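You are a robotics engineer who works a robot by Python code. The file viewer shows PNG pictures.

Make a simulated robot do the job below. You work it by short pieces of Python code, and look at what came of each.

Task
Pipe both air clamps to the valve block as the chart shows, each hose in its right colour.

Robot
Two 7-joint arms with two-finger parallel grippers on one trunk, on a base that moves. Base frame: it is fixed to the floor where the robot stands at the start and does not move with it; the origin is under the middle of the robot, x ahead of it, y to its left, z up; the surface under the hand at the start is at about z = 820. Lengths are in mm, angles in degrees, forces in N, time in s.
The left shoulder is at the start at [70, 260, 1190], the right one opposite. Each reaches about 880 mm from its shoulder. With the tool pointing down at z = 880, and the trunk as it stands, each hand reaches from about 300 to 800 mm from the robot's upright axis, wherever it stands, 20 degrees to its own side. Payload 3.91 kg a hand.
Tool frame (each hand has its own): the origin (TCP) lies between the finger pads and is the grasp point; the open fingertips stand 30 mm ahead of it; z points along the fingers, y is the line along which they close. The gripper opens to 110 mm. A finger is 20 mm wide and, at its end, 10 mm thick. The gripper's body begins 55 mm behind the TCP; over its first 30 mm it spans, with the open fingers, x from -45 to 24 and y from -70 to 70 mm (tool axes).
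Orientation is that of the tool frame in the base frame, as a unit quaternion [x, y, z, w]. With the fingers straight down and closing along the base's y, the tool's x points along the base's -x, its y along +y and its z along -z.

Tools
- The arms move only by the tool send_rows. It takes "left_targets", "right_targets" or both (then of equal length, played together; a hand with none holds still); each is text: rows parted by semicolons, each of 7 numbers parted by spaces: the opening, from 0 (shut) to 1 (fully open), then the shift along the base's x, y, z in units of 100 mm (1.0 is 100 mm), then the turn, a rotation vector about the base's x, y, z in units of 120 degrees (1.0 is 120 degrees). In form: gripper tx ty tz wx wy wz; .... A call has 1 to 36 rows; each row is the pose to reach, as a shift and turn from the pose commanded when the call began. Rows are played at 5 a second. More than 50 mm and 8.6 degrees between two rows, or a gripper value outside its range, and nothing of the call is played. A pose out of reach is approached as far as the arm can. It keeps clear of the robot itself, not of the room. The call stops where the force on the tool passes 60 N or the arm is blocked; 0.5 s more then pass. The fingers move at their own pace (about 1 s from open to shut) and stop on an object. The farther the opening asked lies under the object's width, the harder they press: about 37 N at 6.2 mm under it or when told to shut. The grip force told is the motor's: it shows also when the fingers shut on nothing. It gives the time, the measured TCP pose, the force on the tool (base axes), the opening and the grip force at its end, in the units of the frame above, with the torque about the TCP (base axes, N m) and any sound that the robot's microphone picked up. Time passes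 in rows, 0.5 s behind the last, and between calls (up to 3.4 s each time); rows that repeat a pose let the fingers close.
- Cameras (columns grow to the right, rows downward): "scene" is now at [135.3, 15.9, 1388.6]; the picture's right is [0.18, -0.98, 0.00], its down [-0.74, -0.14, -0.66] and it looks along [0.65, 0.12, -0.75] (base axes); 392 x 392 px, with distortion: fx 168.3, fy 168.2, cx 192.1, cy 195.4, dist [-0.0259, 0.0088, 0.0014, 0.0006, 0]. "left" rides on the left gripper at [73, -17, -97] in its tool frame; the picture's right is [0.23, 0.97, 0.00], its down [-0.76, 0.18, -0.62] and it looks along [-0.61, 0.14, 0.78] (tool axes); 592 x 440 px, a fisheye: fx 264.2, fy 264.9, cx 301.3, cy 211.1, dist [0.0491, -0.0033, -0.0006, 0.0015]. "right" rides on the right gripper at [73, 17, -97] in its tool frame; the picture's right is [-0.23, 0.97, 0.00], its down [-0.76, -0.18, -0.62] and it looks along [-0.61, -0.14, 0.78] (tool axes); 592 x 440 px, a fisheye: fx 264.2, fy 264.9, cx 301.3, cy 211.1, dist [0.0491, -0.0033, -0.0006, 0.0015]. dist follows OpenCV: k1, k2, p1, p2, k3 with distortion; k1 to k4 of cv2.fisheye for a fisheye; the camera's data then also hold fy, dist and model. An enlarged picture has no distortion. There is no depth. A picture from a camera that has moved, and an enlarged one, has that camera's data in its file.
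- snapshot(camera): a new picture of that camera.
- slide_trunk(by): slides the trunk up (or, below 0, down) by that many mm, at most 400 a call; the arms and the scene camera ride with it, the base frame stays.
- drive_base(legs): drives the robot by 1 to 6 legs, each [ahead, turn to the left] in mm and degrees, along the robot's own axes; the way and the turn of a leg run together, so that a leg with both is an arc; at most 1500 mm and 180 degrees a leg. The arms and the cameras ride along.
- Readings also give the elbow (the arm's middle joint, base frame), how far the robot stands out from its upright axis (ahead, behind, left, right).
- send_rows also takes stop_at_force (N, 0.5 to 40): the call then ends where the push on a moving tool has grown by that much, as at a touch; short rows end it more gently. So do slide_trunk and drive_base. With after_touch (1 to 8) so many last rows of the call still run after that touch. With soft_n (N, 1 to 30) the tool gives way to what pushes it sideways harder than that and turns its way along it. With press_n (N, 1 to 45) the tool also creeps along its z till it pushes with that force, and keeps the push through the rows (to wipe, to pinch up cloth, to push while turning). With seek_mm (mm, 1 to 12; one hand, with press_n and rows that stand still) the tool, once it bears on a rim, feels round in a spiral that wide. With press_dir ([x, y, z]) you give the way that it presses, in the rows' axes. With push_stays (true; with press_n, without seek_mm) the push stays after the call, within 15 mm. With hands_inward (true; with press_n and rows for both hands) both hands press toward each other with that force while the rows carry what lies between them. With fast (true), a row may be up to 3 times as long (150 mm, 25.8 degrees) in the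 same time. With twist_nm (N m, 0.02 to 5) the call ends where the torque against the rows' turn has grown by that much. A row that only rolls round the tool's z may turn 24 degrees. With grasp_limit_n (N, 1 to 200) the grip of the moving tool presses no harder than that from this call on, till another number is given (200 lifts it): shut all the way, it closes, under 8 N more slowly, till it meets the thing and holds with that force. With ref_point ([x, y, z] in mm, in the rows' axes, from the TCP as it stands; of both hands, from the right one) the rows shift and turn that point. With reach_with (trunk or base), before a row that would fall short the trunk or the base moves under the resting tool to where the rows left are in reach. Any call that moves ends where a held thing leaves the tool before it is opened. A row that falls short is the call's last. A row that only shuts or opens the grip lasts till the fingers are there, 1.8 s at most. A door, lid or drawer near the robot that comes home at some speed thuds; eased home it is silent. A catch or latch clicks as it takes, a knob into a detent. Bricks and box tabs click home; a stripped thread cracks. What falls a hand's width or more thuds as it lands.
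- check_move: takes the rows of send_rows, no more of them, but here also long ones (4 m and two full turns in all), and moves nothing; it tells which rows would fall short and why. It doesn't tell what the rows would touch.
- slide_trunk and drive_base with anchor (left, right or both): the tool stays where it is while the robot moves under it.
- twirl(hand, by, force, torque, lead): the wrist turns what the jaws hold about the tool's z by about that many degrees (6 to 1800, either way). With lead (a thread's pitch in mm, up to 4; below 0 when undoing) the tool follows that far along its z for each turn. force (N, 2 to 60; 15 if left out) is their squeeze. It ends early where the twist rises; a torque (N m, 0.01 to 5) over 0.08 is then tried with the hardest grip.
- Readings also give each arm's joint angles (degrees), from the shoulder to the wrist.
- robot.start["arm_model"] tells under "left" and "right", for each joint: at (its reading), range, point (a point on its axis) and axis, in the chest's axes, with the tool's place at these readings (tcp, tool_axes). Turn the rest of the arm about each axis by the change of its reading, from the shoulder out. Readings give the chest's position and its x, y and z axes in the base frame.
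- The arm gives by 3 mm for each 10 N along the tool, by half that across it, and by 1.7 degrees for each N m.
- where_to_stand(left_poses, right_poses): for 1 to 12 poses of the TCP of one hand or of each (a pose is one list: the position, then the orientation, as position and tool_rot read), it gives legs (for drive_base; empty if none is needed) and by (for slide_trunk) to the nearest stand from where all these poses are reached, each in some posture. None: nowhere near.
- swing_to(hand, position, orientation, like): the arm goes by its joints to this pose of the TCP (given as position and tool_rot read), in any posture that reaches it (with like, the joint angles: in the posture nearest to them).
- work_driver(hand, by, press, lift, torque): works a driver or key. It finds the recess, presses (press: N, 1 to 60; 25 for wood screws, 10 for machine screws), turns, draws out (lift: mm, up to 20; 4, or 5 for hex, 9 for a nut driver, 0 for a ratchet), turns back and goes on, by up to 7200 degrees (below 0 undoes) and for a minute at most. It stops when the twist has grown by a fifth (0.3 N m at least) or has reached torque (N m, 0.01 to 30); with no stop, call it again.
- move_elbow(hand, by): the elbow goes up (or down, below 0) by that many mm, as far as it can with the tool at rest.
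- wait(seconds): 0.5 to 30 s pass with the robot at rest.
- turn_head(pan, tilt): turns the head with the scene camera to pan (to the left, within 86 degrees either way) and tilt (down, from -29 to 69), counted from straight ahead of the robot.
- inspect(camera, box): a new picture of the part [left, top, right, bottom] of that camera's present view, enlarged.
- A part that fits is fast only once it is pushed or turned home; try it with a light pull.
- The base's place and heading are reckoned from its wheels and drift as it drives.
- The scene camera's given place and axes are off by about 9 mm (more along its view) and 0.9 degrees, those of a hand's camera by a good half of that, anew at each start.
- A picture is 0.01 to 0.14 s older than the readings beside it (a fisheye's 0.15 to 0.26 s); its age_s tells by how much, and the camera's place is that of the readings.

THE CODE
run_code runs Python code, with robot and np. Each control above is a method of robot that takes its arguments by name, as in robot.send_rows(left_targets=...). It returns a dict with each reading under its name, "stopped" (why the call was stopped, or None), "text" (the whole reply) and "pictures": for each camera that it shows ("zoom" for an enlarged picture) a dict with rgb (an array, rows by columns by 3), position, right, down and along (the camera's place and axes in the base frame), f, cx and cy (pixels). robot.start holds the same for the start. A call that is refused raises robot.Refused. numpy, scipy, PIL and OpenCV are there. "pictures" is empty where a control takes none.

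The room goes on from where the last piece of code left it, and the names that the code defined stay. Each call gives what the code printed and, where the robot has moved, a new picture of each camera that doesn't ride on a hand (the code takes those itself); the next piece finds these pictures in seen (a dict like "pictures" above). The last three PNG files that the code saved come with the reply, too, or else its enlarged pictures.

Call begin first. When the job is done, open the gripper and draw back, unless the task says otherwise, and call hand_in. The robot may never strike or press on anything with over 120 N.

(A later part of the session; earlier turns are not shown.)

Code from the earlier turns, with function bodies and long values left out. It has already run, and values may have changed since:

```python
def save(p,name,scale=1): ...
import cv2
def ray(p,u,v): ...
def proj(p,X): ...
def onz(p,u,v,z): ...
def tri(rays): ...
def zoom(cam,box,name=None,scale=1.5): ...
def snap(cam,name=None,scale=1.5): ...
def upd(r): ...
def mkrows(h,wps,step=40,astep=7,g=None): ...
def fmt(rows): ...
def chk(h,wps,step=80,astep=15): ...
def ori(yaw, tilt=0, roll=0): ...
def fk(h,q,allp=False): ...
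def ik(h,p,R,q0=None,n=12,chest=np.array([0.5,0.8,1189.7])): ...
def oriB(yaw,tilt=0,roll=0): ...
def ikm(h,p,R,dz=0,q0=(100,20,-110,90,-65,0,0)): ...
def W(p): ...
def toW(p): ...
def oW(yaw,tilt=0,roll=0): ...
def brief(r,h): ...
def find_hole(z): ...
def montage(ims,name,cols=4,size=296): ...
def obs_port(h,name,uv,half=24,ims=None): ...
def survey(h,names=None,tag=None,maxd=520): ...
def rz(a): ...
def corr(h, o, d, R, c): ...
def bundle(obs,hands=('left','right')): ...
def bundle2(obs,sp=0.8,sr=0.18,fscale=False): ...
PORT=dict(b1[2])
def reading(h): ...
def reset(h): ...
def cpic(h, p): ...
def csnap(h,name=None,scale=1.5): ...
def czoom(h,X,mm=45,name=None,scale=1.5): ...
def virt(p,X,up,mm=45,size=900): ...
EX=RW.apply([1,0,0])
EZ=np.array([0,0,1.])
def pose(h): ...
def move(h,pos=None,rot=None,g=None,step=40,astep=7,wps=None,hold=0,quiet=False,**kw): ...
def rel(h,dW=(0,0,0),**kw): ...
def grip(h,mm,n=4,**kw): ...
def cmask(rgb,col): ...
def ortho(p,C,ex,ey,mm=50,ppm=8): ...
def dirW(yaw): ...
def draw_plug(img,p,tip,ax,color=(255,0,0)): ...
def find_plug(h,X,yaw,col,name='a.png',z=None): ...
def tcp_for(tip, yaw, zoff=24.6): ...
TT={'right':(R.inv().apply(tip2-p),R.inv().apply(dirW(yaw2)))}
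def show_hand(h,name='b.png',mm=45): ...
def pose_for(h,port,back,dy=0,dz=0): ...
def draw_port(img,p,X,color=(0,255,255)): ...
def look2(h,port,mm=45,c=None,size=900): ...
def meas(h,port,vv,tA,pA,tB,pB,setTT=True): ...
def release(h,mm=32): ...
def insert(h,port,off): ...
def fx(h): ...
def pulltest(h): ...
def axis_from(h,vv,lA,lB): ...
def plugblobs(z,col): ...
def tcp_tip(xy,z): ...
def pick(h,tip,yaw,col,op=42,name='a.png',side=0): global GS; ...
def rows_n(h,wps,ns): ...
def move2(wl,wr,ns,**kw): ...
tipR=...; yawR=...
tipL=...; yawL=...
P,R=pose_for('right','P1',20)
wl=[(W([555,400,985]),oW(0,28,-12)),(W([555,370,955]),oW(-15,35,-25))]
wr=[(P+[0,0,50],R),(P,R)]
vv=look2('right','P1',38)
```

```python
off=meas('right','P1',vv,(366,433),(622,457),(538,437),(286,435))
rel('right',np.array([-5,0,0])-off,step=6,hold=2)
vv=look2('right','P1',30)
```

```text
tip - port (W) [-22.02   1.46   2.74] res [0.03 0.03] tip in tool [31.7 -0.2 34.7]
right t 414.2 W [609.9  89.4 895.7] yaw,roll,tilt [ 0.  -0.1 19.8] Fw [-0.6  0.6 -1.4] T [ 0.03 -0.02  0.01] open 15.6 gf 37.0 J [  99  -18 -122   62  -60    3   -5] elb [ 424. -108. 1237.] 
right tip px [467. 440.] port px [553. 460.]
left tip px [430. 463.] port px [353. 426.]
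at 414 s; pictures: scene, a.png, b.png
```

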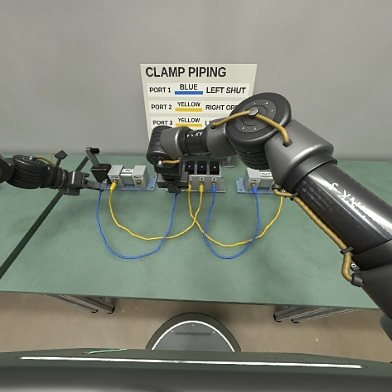

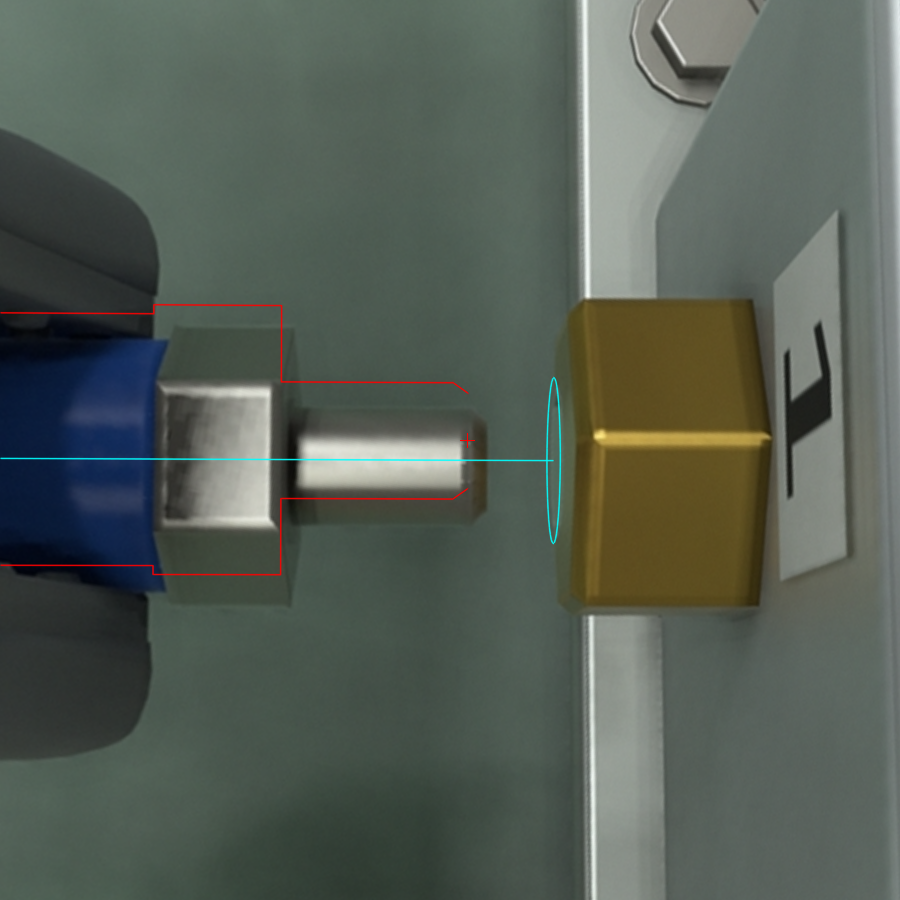

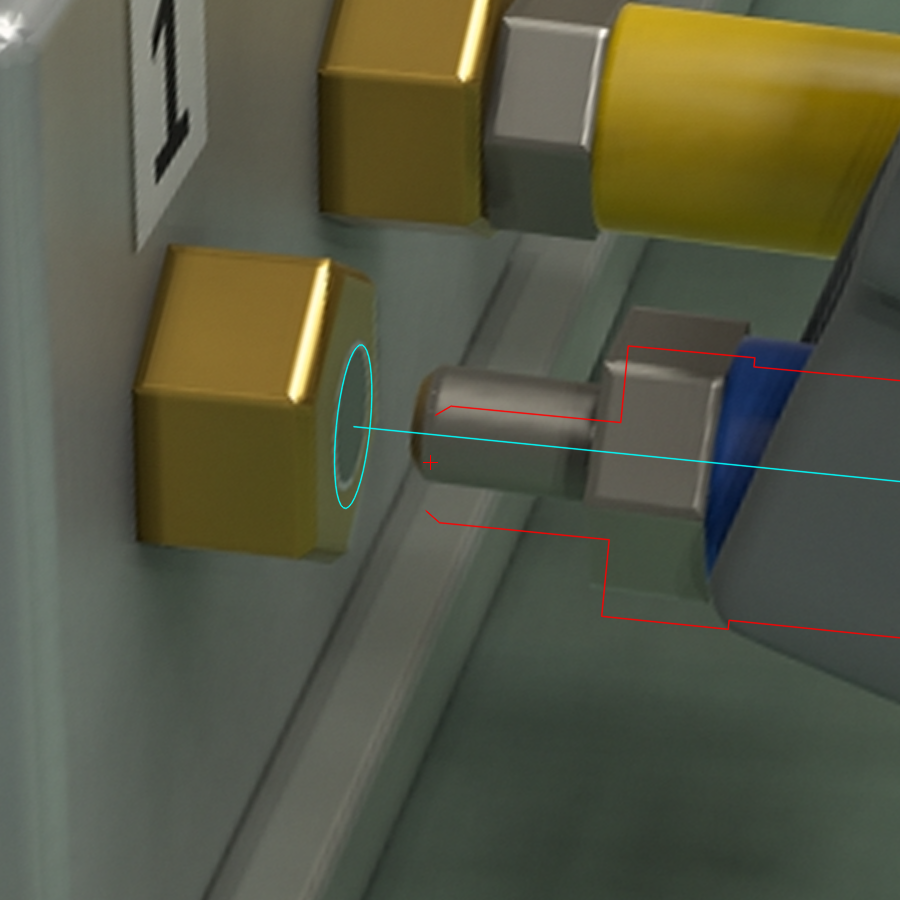

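```python
off=meas('right','P1',vv,(487,466),(557,461),(420,422),(352,416))
if insert('right','P1',off):
    vv=look2('right','P1',30,c=PORT['P1']-EX*8)
    if pulltest('right'):
        release('right',28)
        z=czoom('left',PORT['P1']-EX*20,55); save(virt(z,PORT['P1']-EX*20,EZ,50,700),'b.png')
```

```text
tip - port (W) [-4.62 -0.33 -0.11] res [0.03 0.03] tip in tool [33.   1.6 33.8]
right t 419.3 W [621.4  89.4 897.4] yaw,roll,tilt [ 0.2 -0.1 19.4] Fw [-0.9  2.2 -1.4] T [0.02 0.06 0.04] open 15.6 gf 37.0 J [  97  -18 -121   56  -61    5  -10] elb [ 425. -106. 1227.] STOP: stopped in row 20 (right hand): the force on the tool changed by as much as was asked; the commanded pose now lies on the row's line, as far along as the tool got
   > stopped in row 20 (right hand): the force on the tool changed by as much as was asked; the commanded pose now lies on the row's line, as far along as the tool got
depth 6.9
right t 423.1 W [628.9  88.6 898. ] yaw,roll,tilt [ 0.2 -0.2 18.9] Fw [-16.2  -0.2  -0.1] T [-0.03  0.4  -0.06] open 15.6 gf 37.4 J [  97  -20 -122   52  -61    7  -12] elb [ 420. -101. 1218.] 
   > heard: snap
depth 14.4
right tip px [787. 458.] port px [570. 448.]
left tip px [134. 390.] port px [333. 438.]
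pull 5.7 N, hand moved -0.8 mm
right t 430.1 W [628.2  88.9 895.9] yaw,roll,tilt [ 0.  -0.2 20.1] Fw [ 0.9 -0.4  0.6] T [ 0.03 -0.01 -0.04] open 28.5 gf 0.1 J [  97  -19 -122   55  -61    5  -10] elb [ 424. -105. 1223.] 
right t 431.4 W [607.3  89.8 953.1] yaw,roll,tilt [ 0.  -0.2 20.1] Fw [-0.8 -0.7 -0.1] T [-0.01 -0.02 -0.03] open 28.5 gf 0.0 J [ 104  -16 -116   64  -66    5   -6] elb [ 421. -117. 1268.]
at 431 s; pictures: scene, a.png, b.png
```

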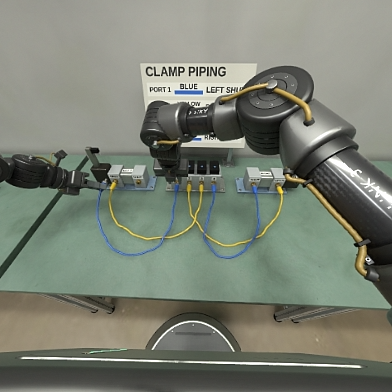

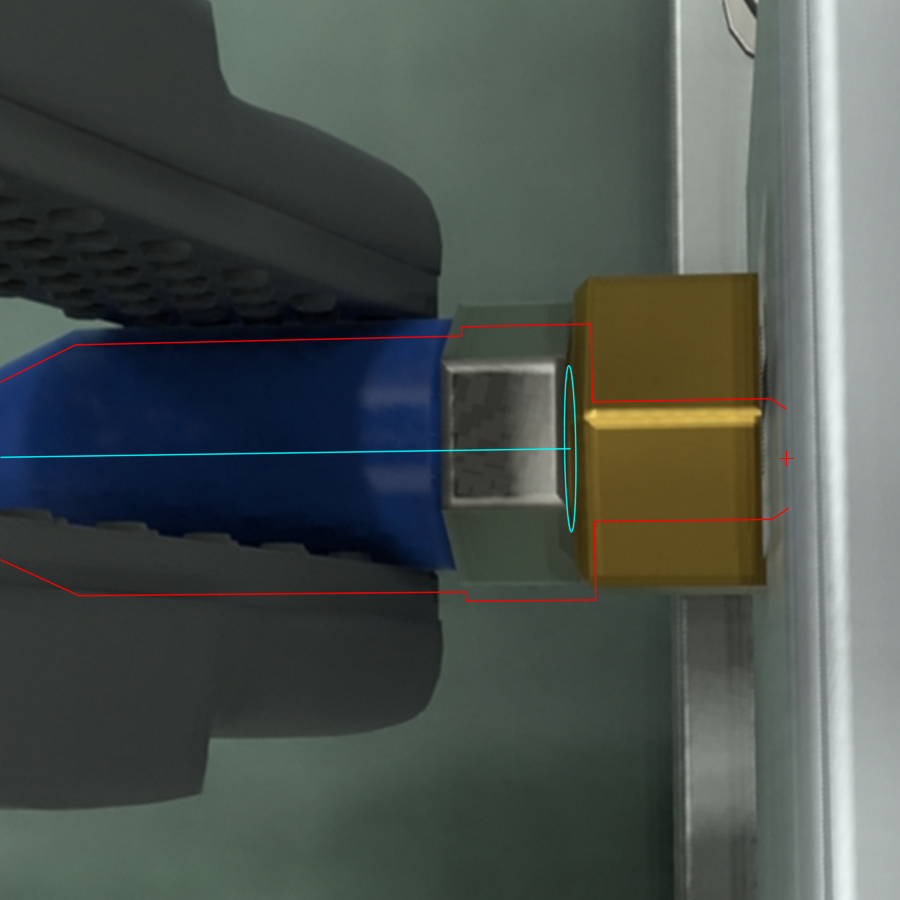

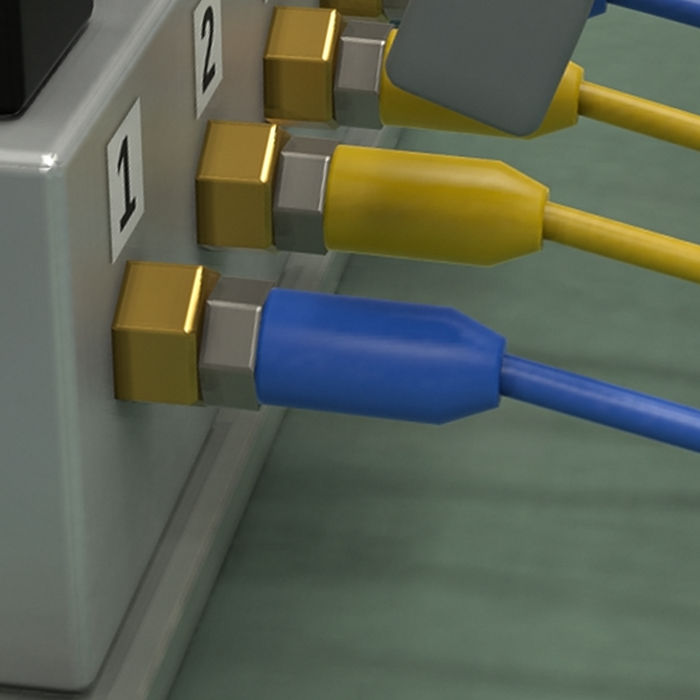

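```python
wp=[(W([560,-60,1000]),oW(15,30)),(W([550,-30,950]),oW(65,65))]
c=chk('right',wp)
move('right',wps=wp,step=30,hold=1)
P,R=pose_for('left','LS',22); print(toW(P))
move('left',wps=[(W([580,300,960]),oW(0,24,-5)),(P+[0,0,30],R),(P,R)],step=12,astep=4,hold=1)
vv=look2('left','LS',38)
```

```text
every row is in reach
right t 434.9 W [549.4 -30.  951.6] yaw,roll,tilt [65.1  0.  64.7] Fw [ 0.1 -0.2 -0.8] T [0.01 0.02 0.03] open 28.5 gf 0.0 J [  85   38 -112  112   -1  -14  -98] elb [ 395. -461. 1156.] 
[590.23 258.23 898.96]
left t 438.3 W [591.4 258.4 898.4] yaw,roll,tilt [ 0.  -0.4 20. ] Fw [ 0.5 -0.4  0.4] T [-0.04  0.   -0.03] open 15.5 gf 36.9 J [ 101   32 -120  101  -56  -13  -24] elb [ 394.  446. 1250.] 
left tip px [374. 450.] port px [617. 448.]
right tip px [377. 462.] port px [612. 426.]
at 438 s; pictures: scene, a.png, b.png
```

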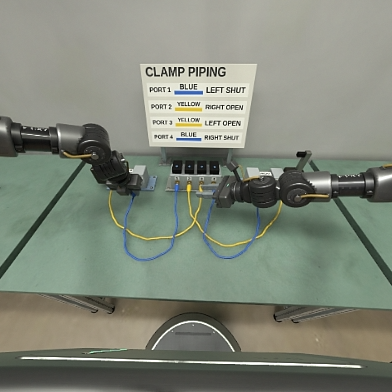

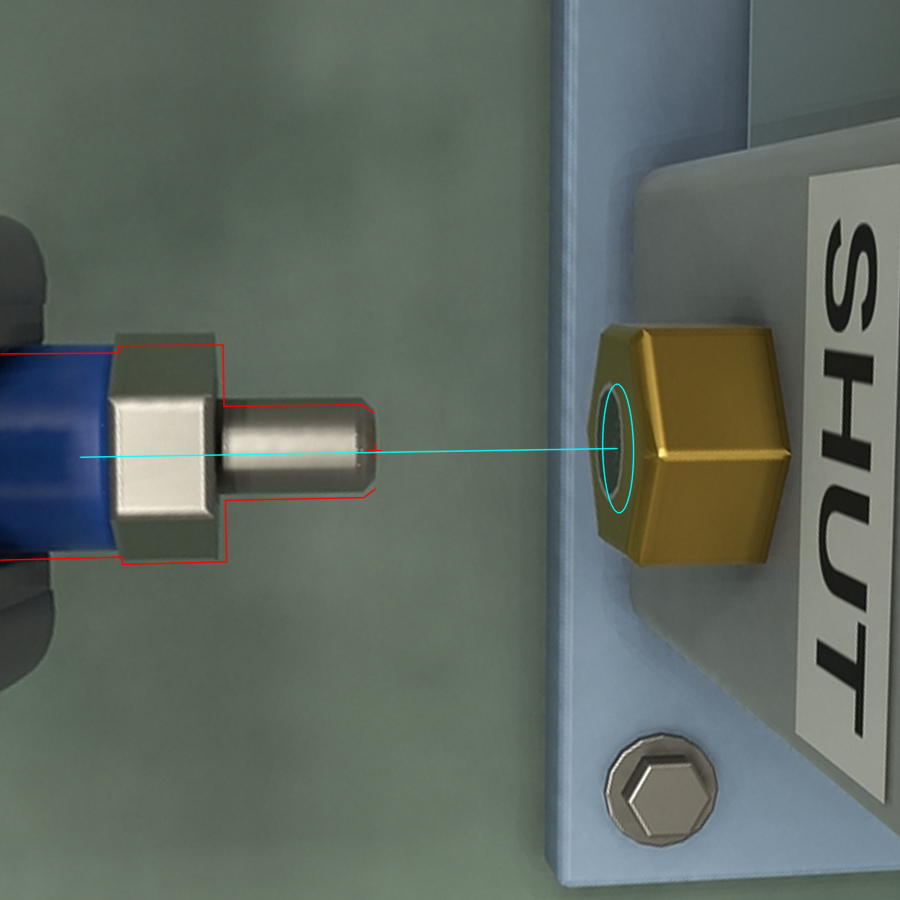

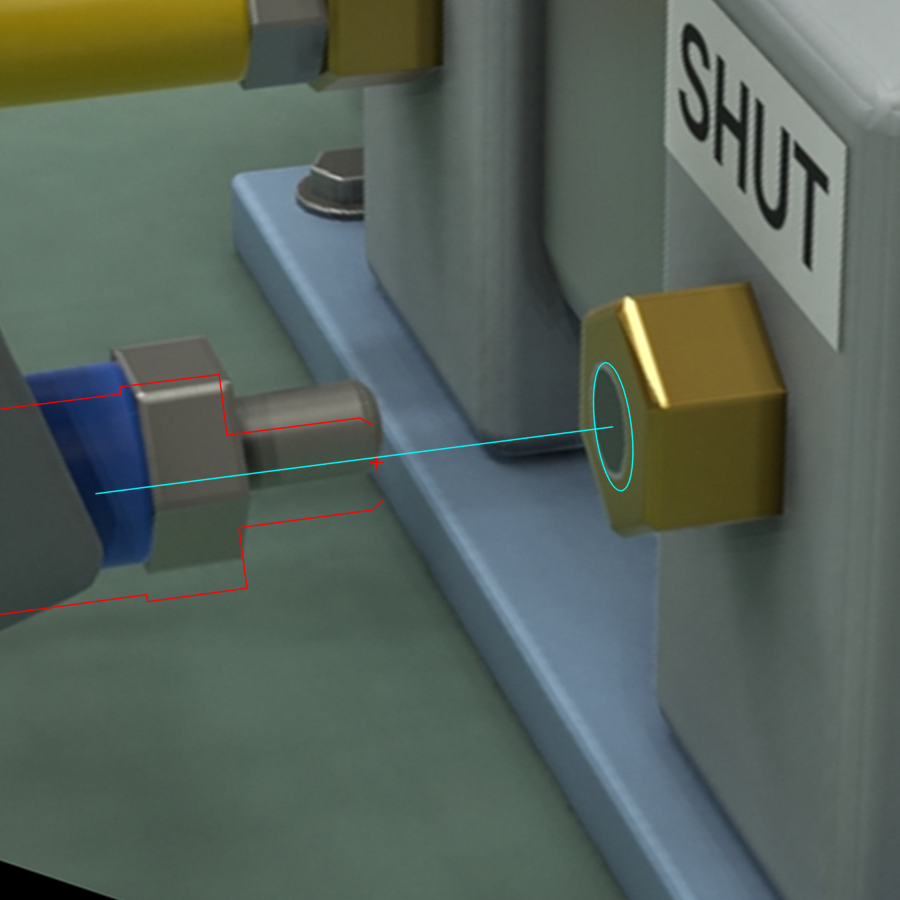

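```python
off=meas('left','LS',vv,(377,445),(609,441),(374,424),(609,423))
a=axis_from('left',vv,((113,448),(377,445)),((130,461),(374,424)))
p,R=pose('left'); a_t=R.inv().apply(a); TT['left']=(TT['left'][0],np.array([a_t[0],0,a_t[2]])/np.hypot(a_t[0],a_t[2]))
P,R=pose_for('left','LS',5.5); move('left',P,R,step=6,astep=2,hold=2)
vv=look2('left','LS',30)
```

```text
tip - port (W) [-20.4    0.31   2.6 ] res [0.23 0.23] tip in tool [35.2 -0.2 34.6]
axis W [ 1.   -0.    0.03] yaw -0.1 pitch 1.5
left t 439.5 W [605.6 258.6 896.6] yaw,roll,tilt [-0.1  0.1 18.2] Fw [-0.3 -0.2  0.2] T [ 0.03  0.03 -0.01] open 15.5 gf 36.3 J [ 101   30 -120   95  -57   -9  -27] elb [ 399.  432. 1249.] 
left tip px [458. 445.] port px [562. 454.]
right tip px [457. 452.] port px [558. 433.]
at 439 s; pictures: scene, a.png, b.png
```

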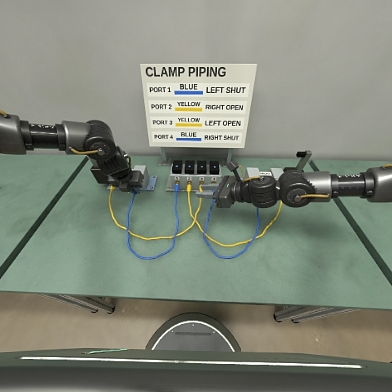

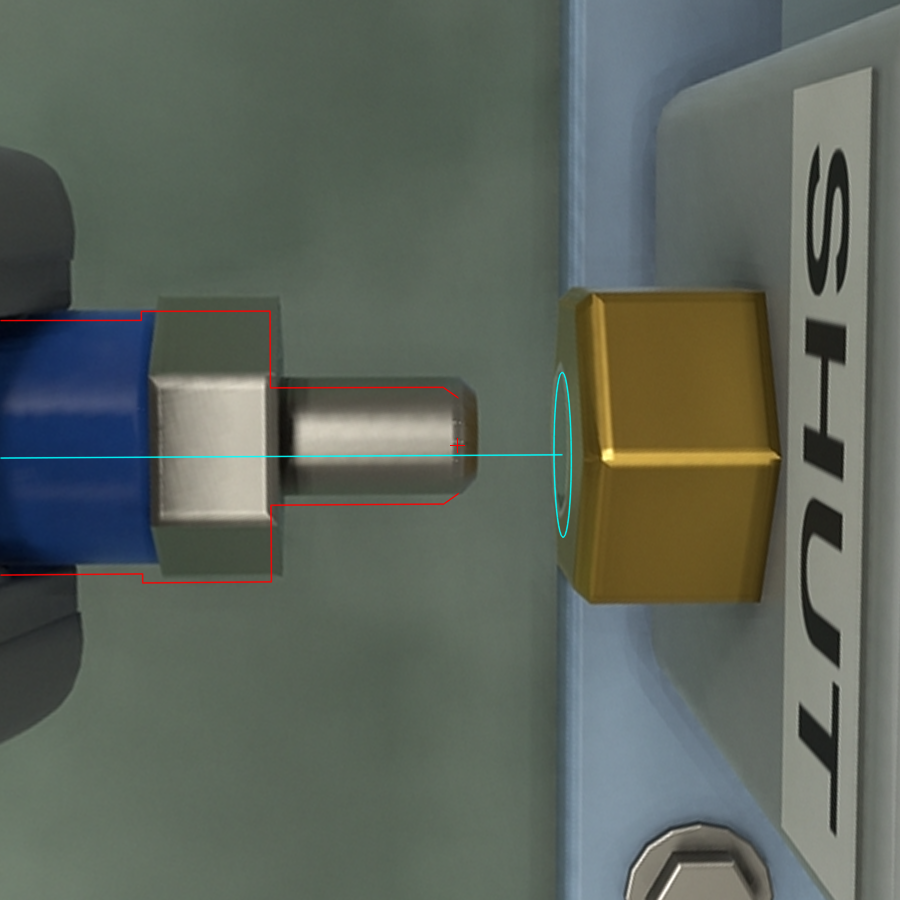

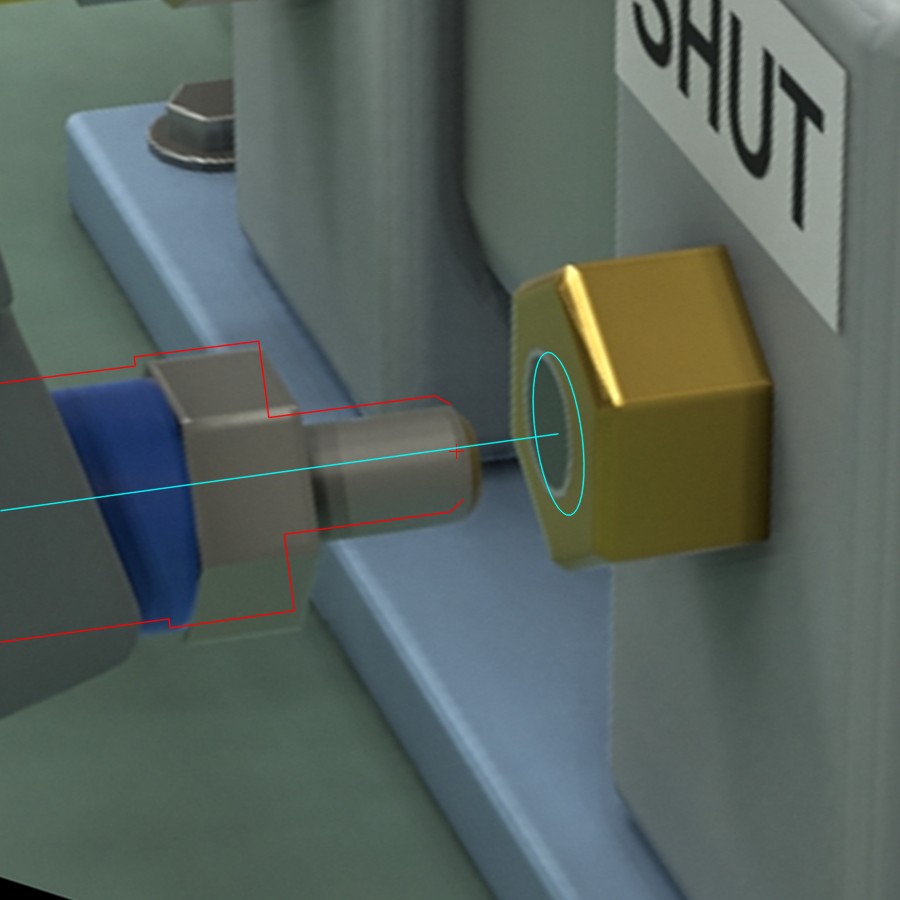

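```python
off=meas('left','LS',vv,(477,436),(561,442),(471,460),(549,423))
if insert('left','LS',off):
    vv=look2('left','LS',30,c=PORT['LS']-EX*8)
    if pulltest('left'):
        release('left',32)
        z=czoom('right',PORT['LS']-EX*20,55); save(virt(z,PORT['LS']-EX*20,EZ,50,700),'b.png')
```

```text
tip - port (W) [-5.44  0.21 -2.07] res [0.04 0.04] tip in tool [36.2  0.2 36.5]
left t 444.5 W [619.4 259.6 898. ] yaw,roll,tilt [-0.1  0.1 18.1] Fw [-3.1 -1.1 -0.9] T [0.03 0.04 0.03] open 15.5 gf 37.1 J [ 101   28 -120   92  -57   -7  -29] elb [ 404.  427. 1246.] STOP: stopped in row 20 (left hand): the force on the tool changed by as much as was asked; the commanded pose now lies on the row's line, as far along as the tool got
   > stopped in row 20 (left hand): the force on the tool changed by as much as was asked; the commanded pose now lies on the row's line, as far along as the tool got
depth 8.4
left t 448.1 W [625.5 258.5 899.1] yaw,roll,tilt [-0.2  0.2 17.4] Fw [-16.3  -1.1   0. ] T [-0.02  0.26  0.  ] open 15.5 gf 36.4 J [ 100   28 -119   89  -57   -6  -30] elb [ 404.  419. 1244.] 
   > heard: snap
depth 14.4
left tip px [785. 453.] port px [570. 451.]
right tip px [761. 409.] port px [564. 434.]
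pull 6.0 N, hand moved -0.1 mm
left t 455.0 W [624.7 258.8 898. ] yaw,roll,tilt [ 0.   0.  18.4] Fw [-0.5  0.   0.3] T [0.02 0.03 0.03] open 32.3 gf 0.1 J [ 100   28 -119   90  -57   -7  -30] elb [ 402.  423. 1244.] 
left t 456.4 W [605.3 258.7 956.5] yaw,roll,tilt [ 0.   0.  18.4] Fw [ 0.   0.5 -0.1] T [-0.02 -0.03  0.  ] open 32.3 gf 0.1 J [ 107   31 -116   98  -63   -5  -25] elb [ 388.  439. 1278.]
at 456 s; pictures: scene, a.png, b.png
```

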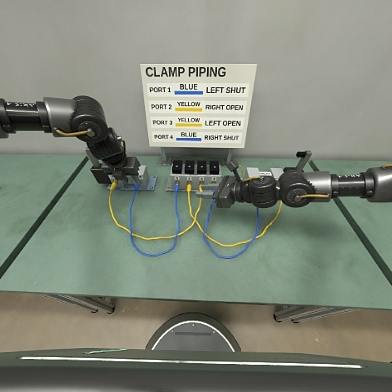

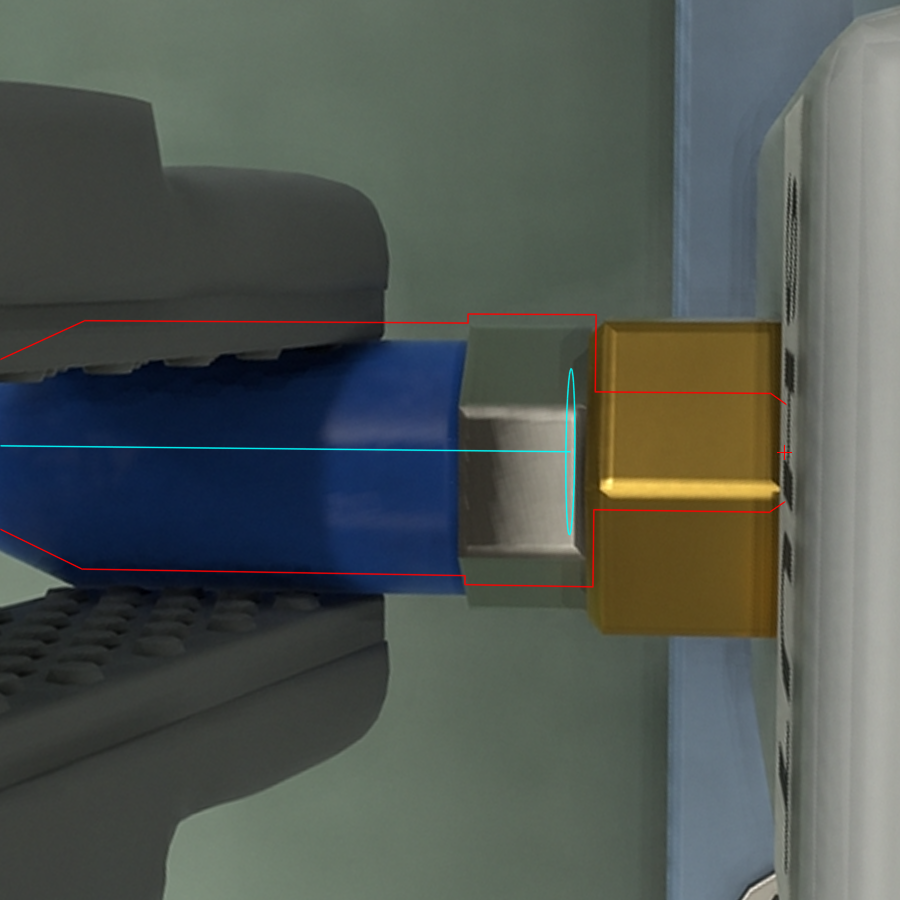

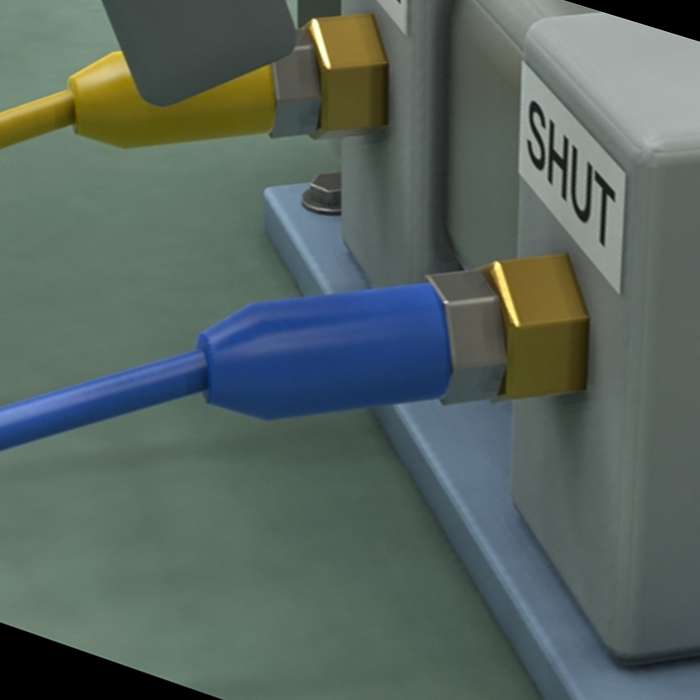

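```python
move('left',wps=[(W([560,270,1040]),oW(0,25))],step=25)
move('right',wps=[(W([550,-100,1020]),oW(35,50)),(W([560,-270,1040]),oW(0,25))],step=30)
grip('left',110,5); grip('right',110,5)
ims=[]
for n in ('LO','LS','P1','P2','P3','P4','RS','RO'):
    h='left' if n in('LO','LS','P1','P2') else 'right'
    z=czoom(h,PORT[n]-EX*12,50); a=virt(z,PORT[n]-EX*12,EX,38,400)['rgb'].copy(); cv2.putText(a,n,(8,34),0,1.1,(255,0,0),2); ims.append(a)
montage(ims,'a.png',4,340)
move('left',W([450,380,1120]),oW(0,10),step=30); move('right',W([450,-380,1120]),oW(0,10),step=30)
upd(robot.wait(seconds=3))
_=zoom('scene',[80,50,320,290],'b.png',2.4)
_=zoom('scene',[130,150,260,280],'c.png',2.4)
```

```text
left t 457.8 W [ 561.   269.6 1040.5] yaw,roll,tilt [-0.1  0.1 25. ] Fw [ 1.6 -0.5  0.5] T [0.03 0.01 0.05] open 32.3 gf 0.0 J [ 118   37 -114  114  -68   -7  -16] elb [ 349.  474. 1334.] 
right t 460.8 W [ 557.9 -268.3 1041.5] yaw,roll,tilt [-0.3  0.  25. ] Fw [ 0.1  0.1 -0.1] T [-0.03  0.02 -0.02] open 28.5 gf 0.1 J [ 124   39 -122  118  -64   -6  -13] elb [ 348. -469. 1356.] 
left t 462.8 W [ 560.7  270.  1041.3] yaw,roll,tilt [-0.1  0.1 25. ] Fw [-1.  -0.3  0.6] T [-0.03 -0.03  0.03] open 110.0 gf 0.1 J [ 118   37 -114  114  -68   -7  -16] elb [ 349.  474. 1334.] 
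right t 464.8 W [ 559.6 -270.5 1038.8] yaw,roll,tilt [-0.3 -0.1 25. ] Fw [-0.3 -0.   0.9] T [ 0.    0.01 -0.02] open 109.8 gf 0.0 J [ 124   39 -122  118  -64   -6  -13] elb [ 349. -471. 1358.] 
left t 466.7 W [ 451.   381.  1115.3] yaw,roll,tilt [-0.  -0.3  9.8] Fw [-0.1 -0.8 -0.4] T [-0.01  0.02  0.  ] open 110.0 gf 0.1 J [ 142   52 -126  121  -76   21  -27] elb [ 231.  547. 1385.] 
right t 468.5 W [ 451.3 -379.7 1119.6] yaw,roll,tilt [ 0.3  0.1 10. ] Fw [0.4 1.  0.5] T [-0.01 -0.02 -0.01] open 109.8 gf 0.1 J [ 146   55 -129  123  -77   21  -27] elb [ 232. -550. 1384.]
at 471 s; pictures: scene, a.png, b.png, c.png
```

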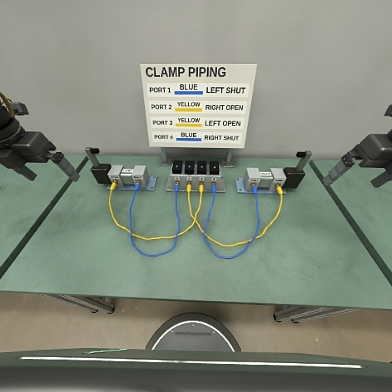

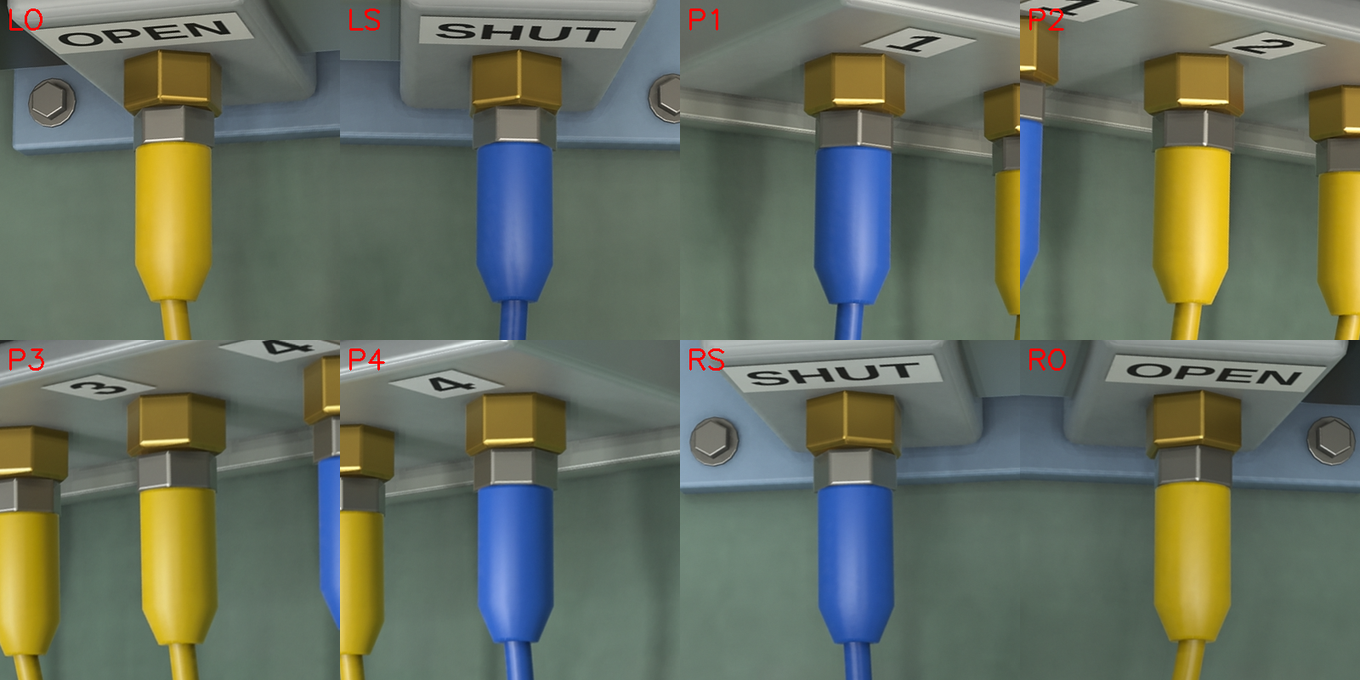

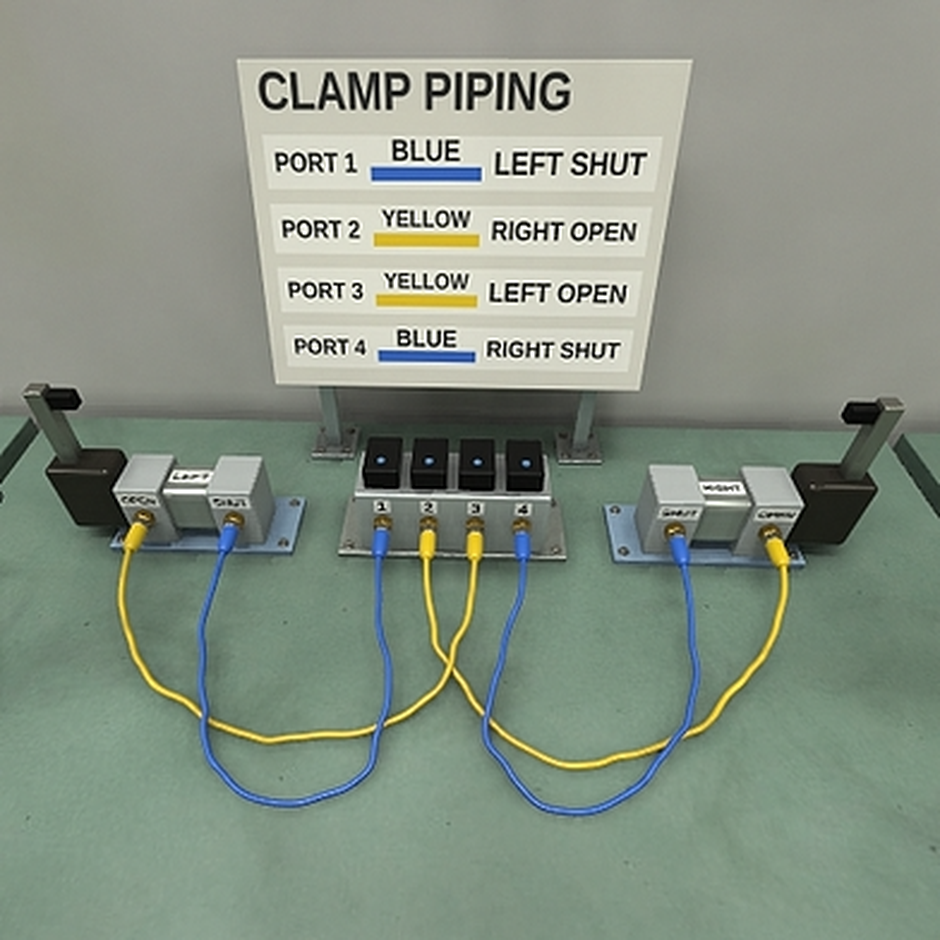

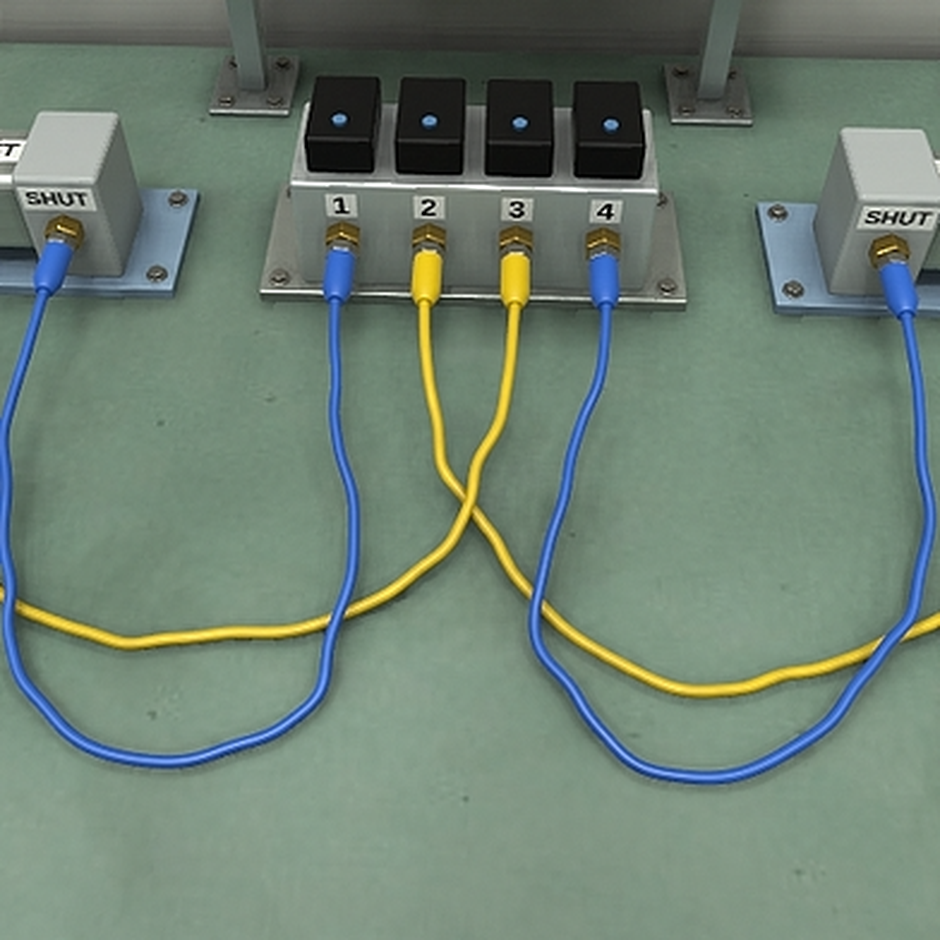

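Request:
hand_in()

```text
Handed in.
```

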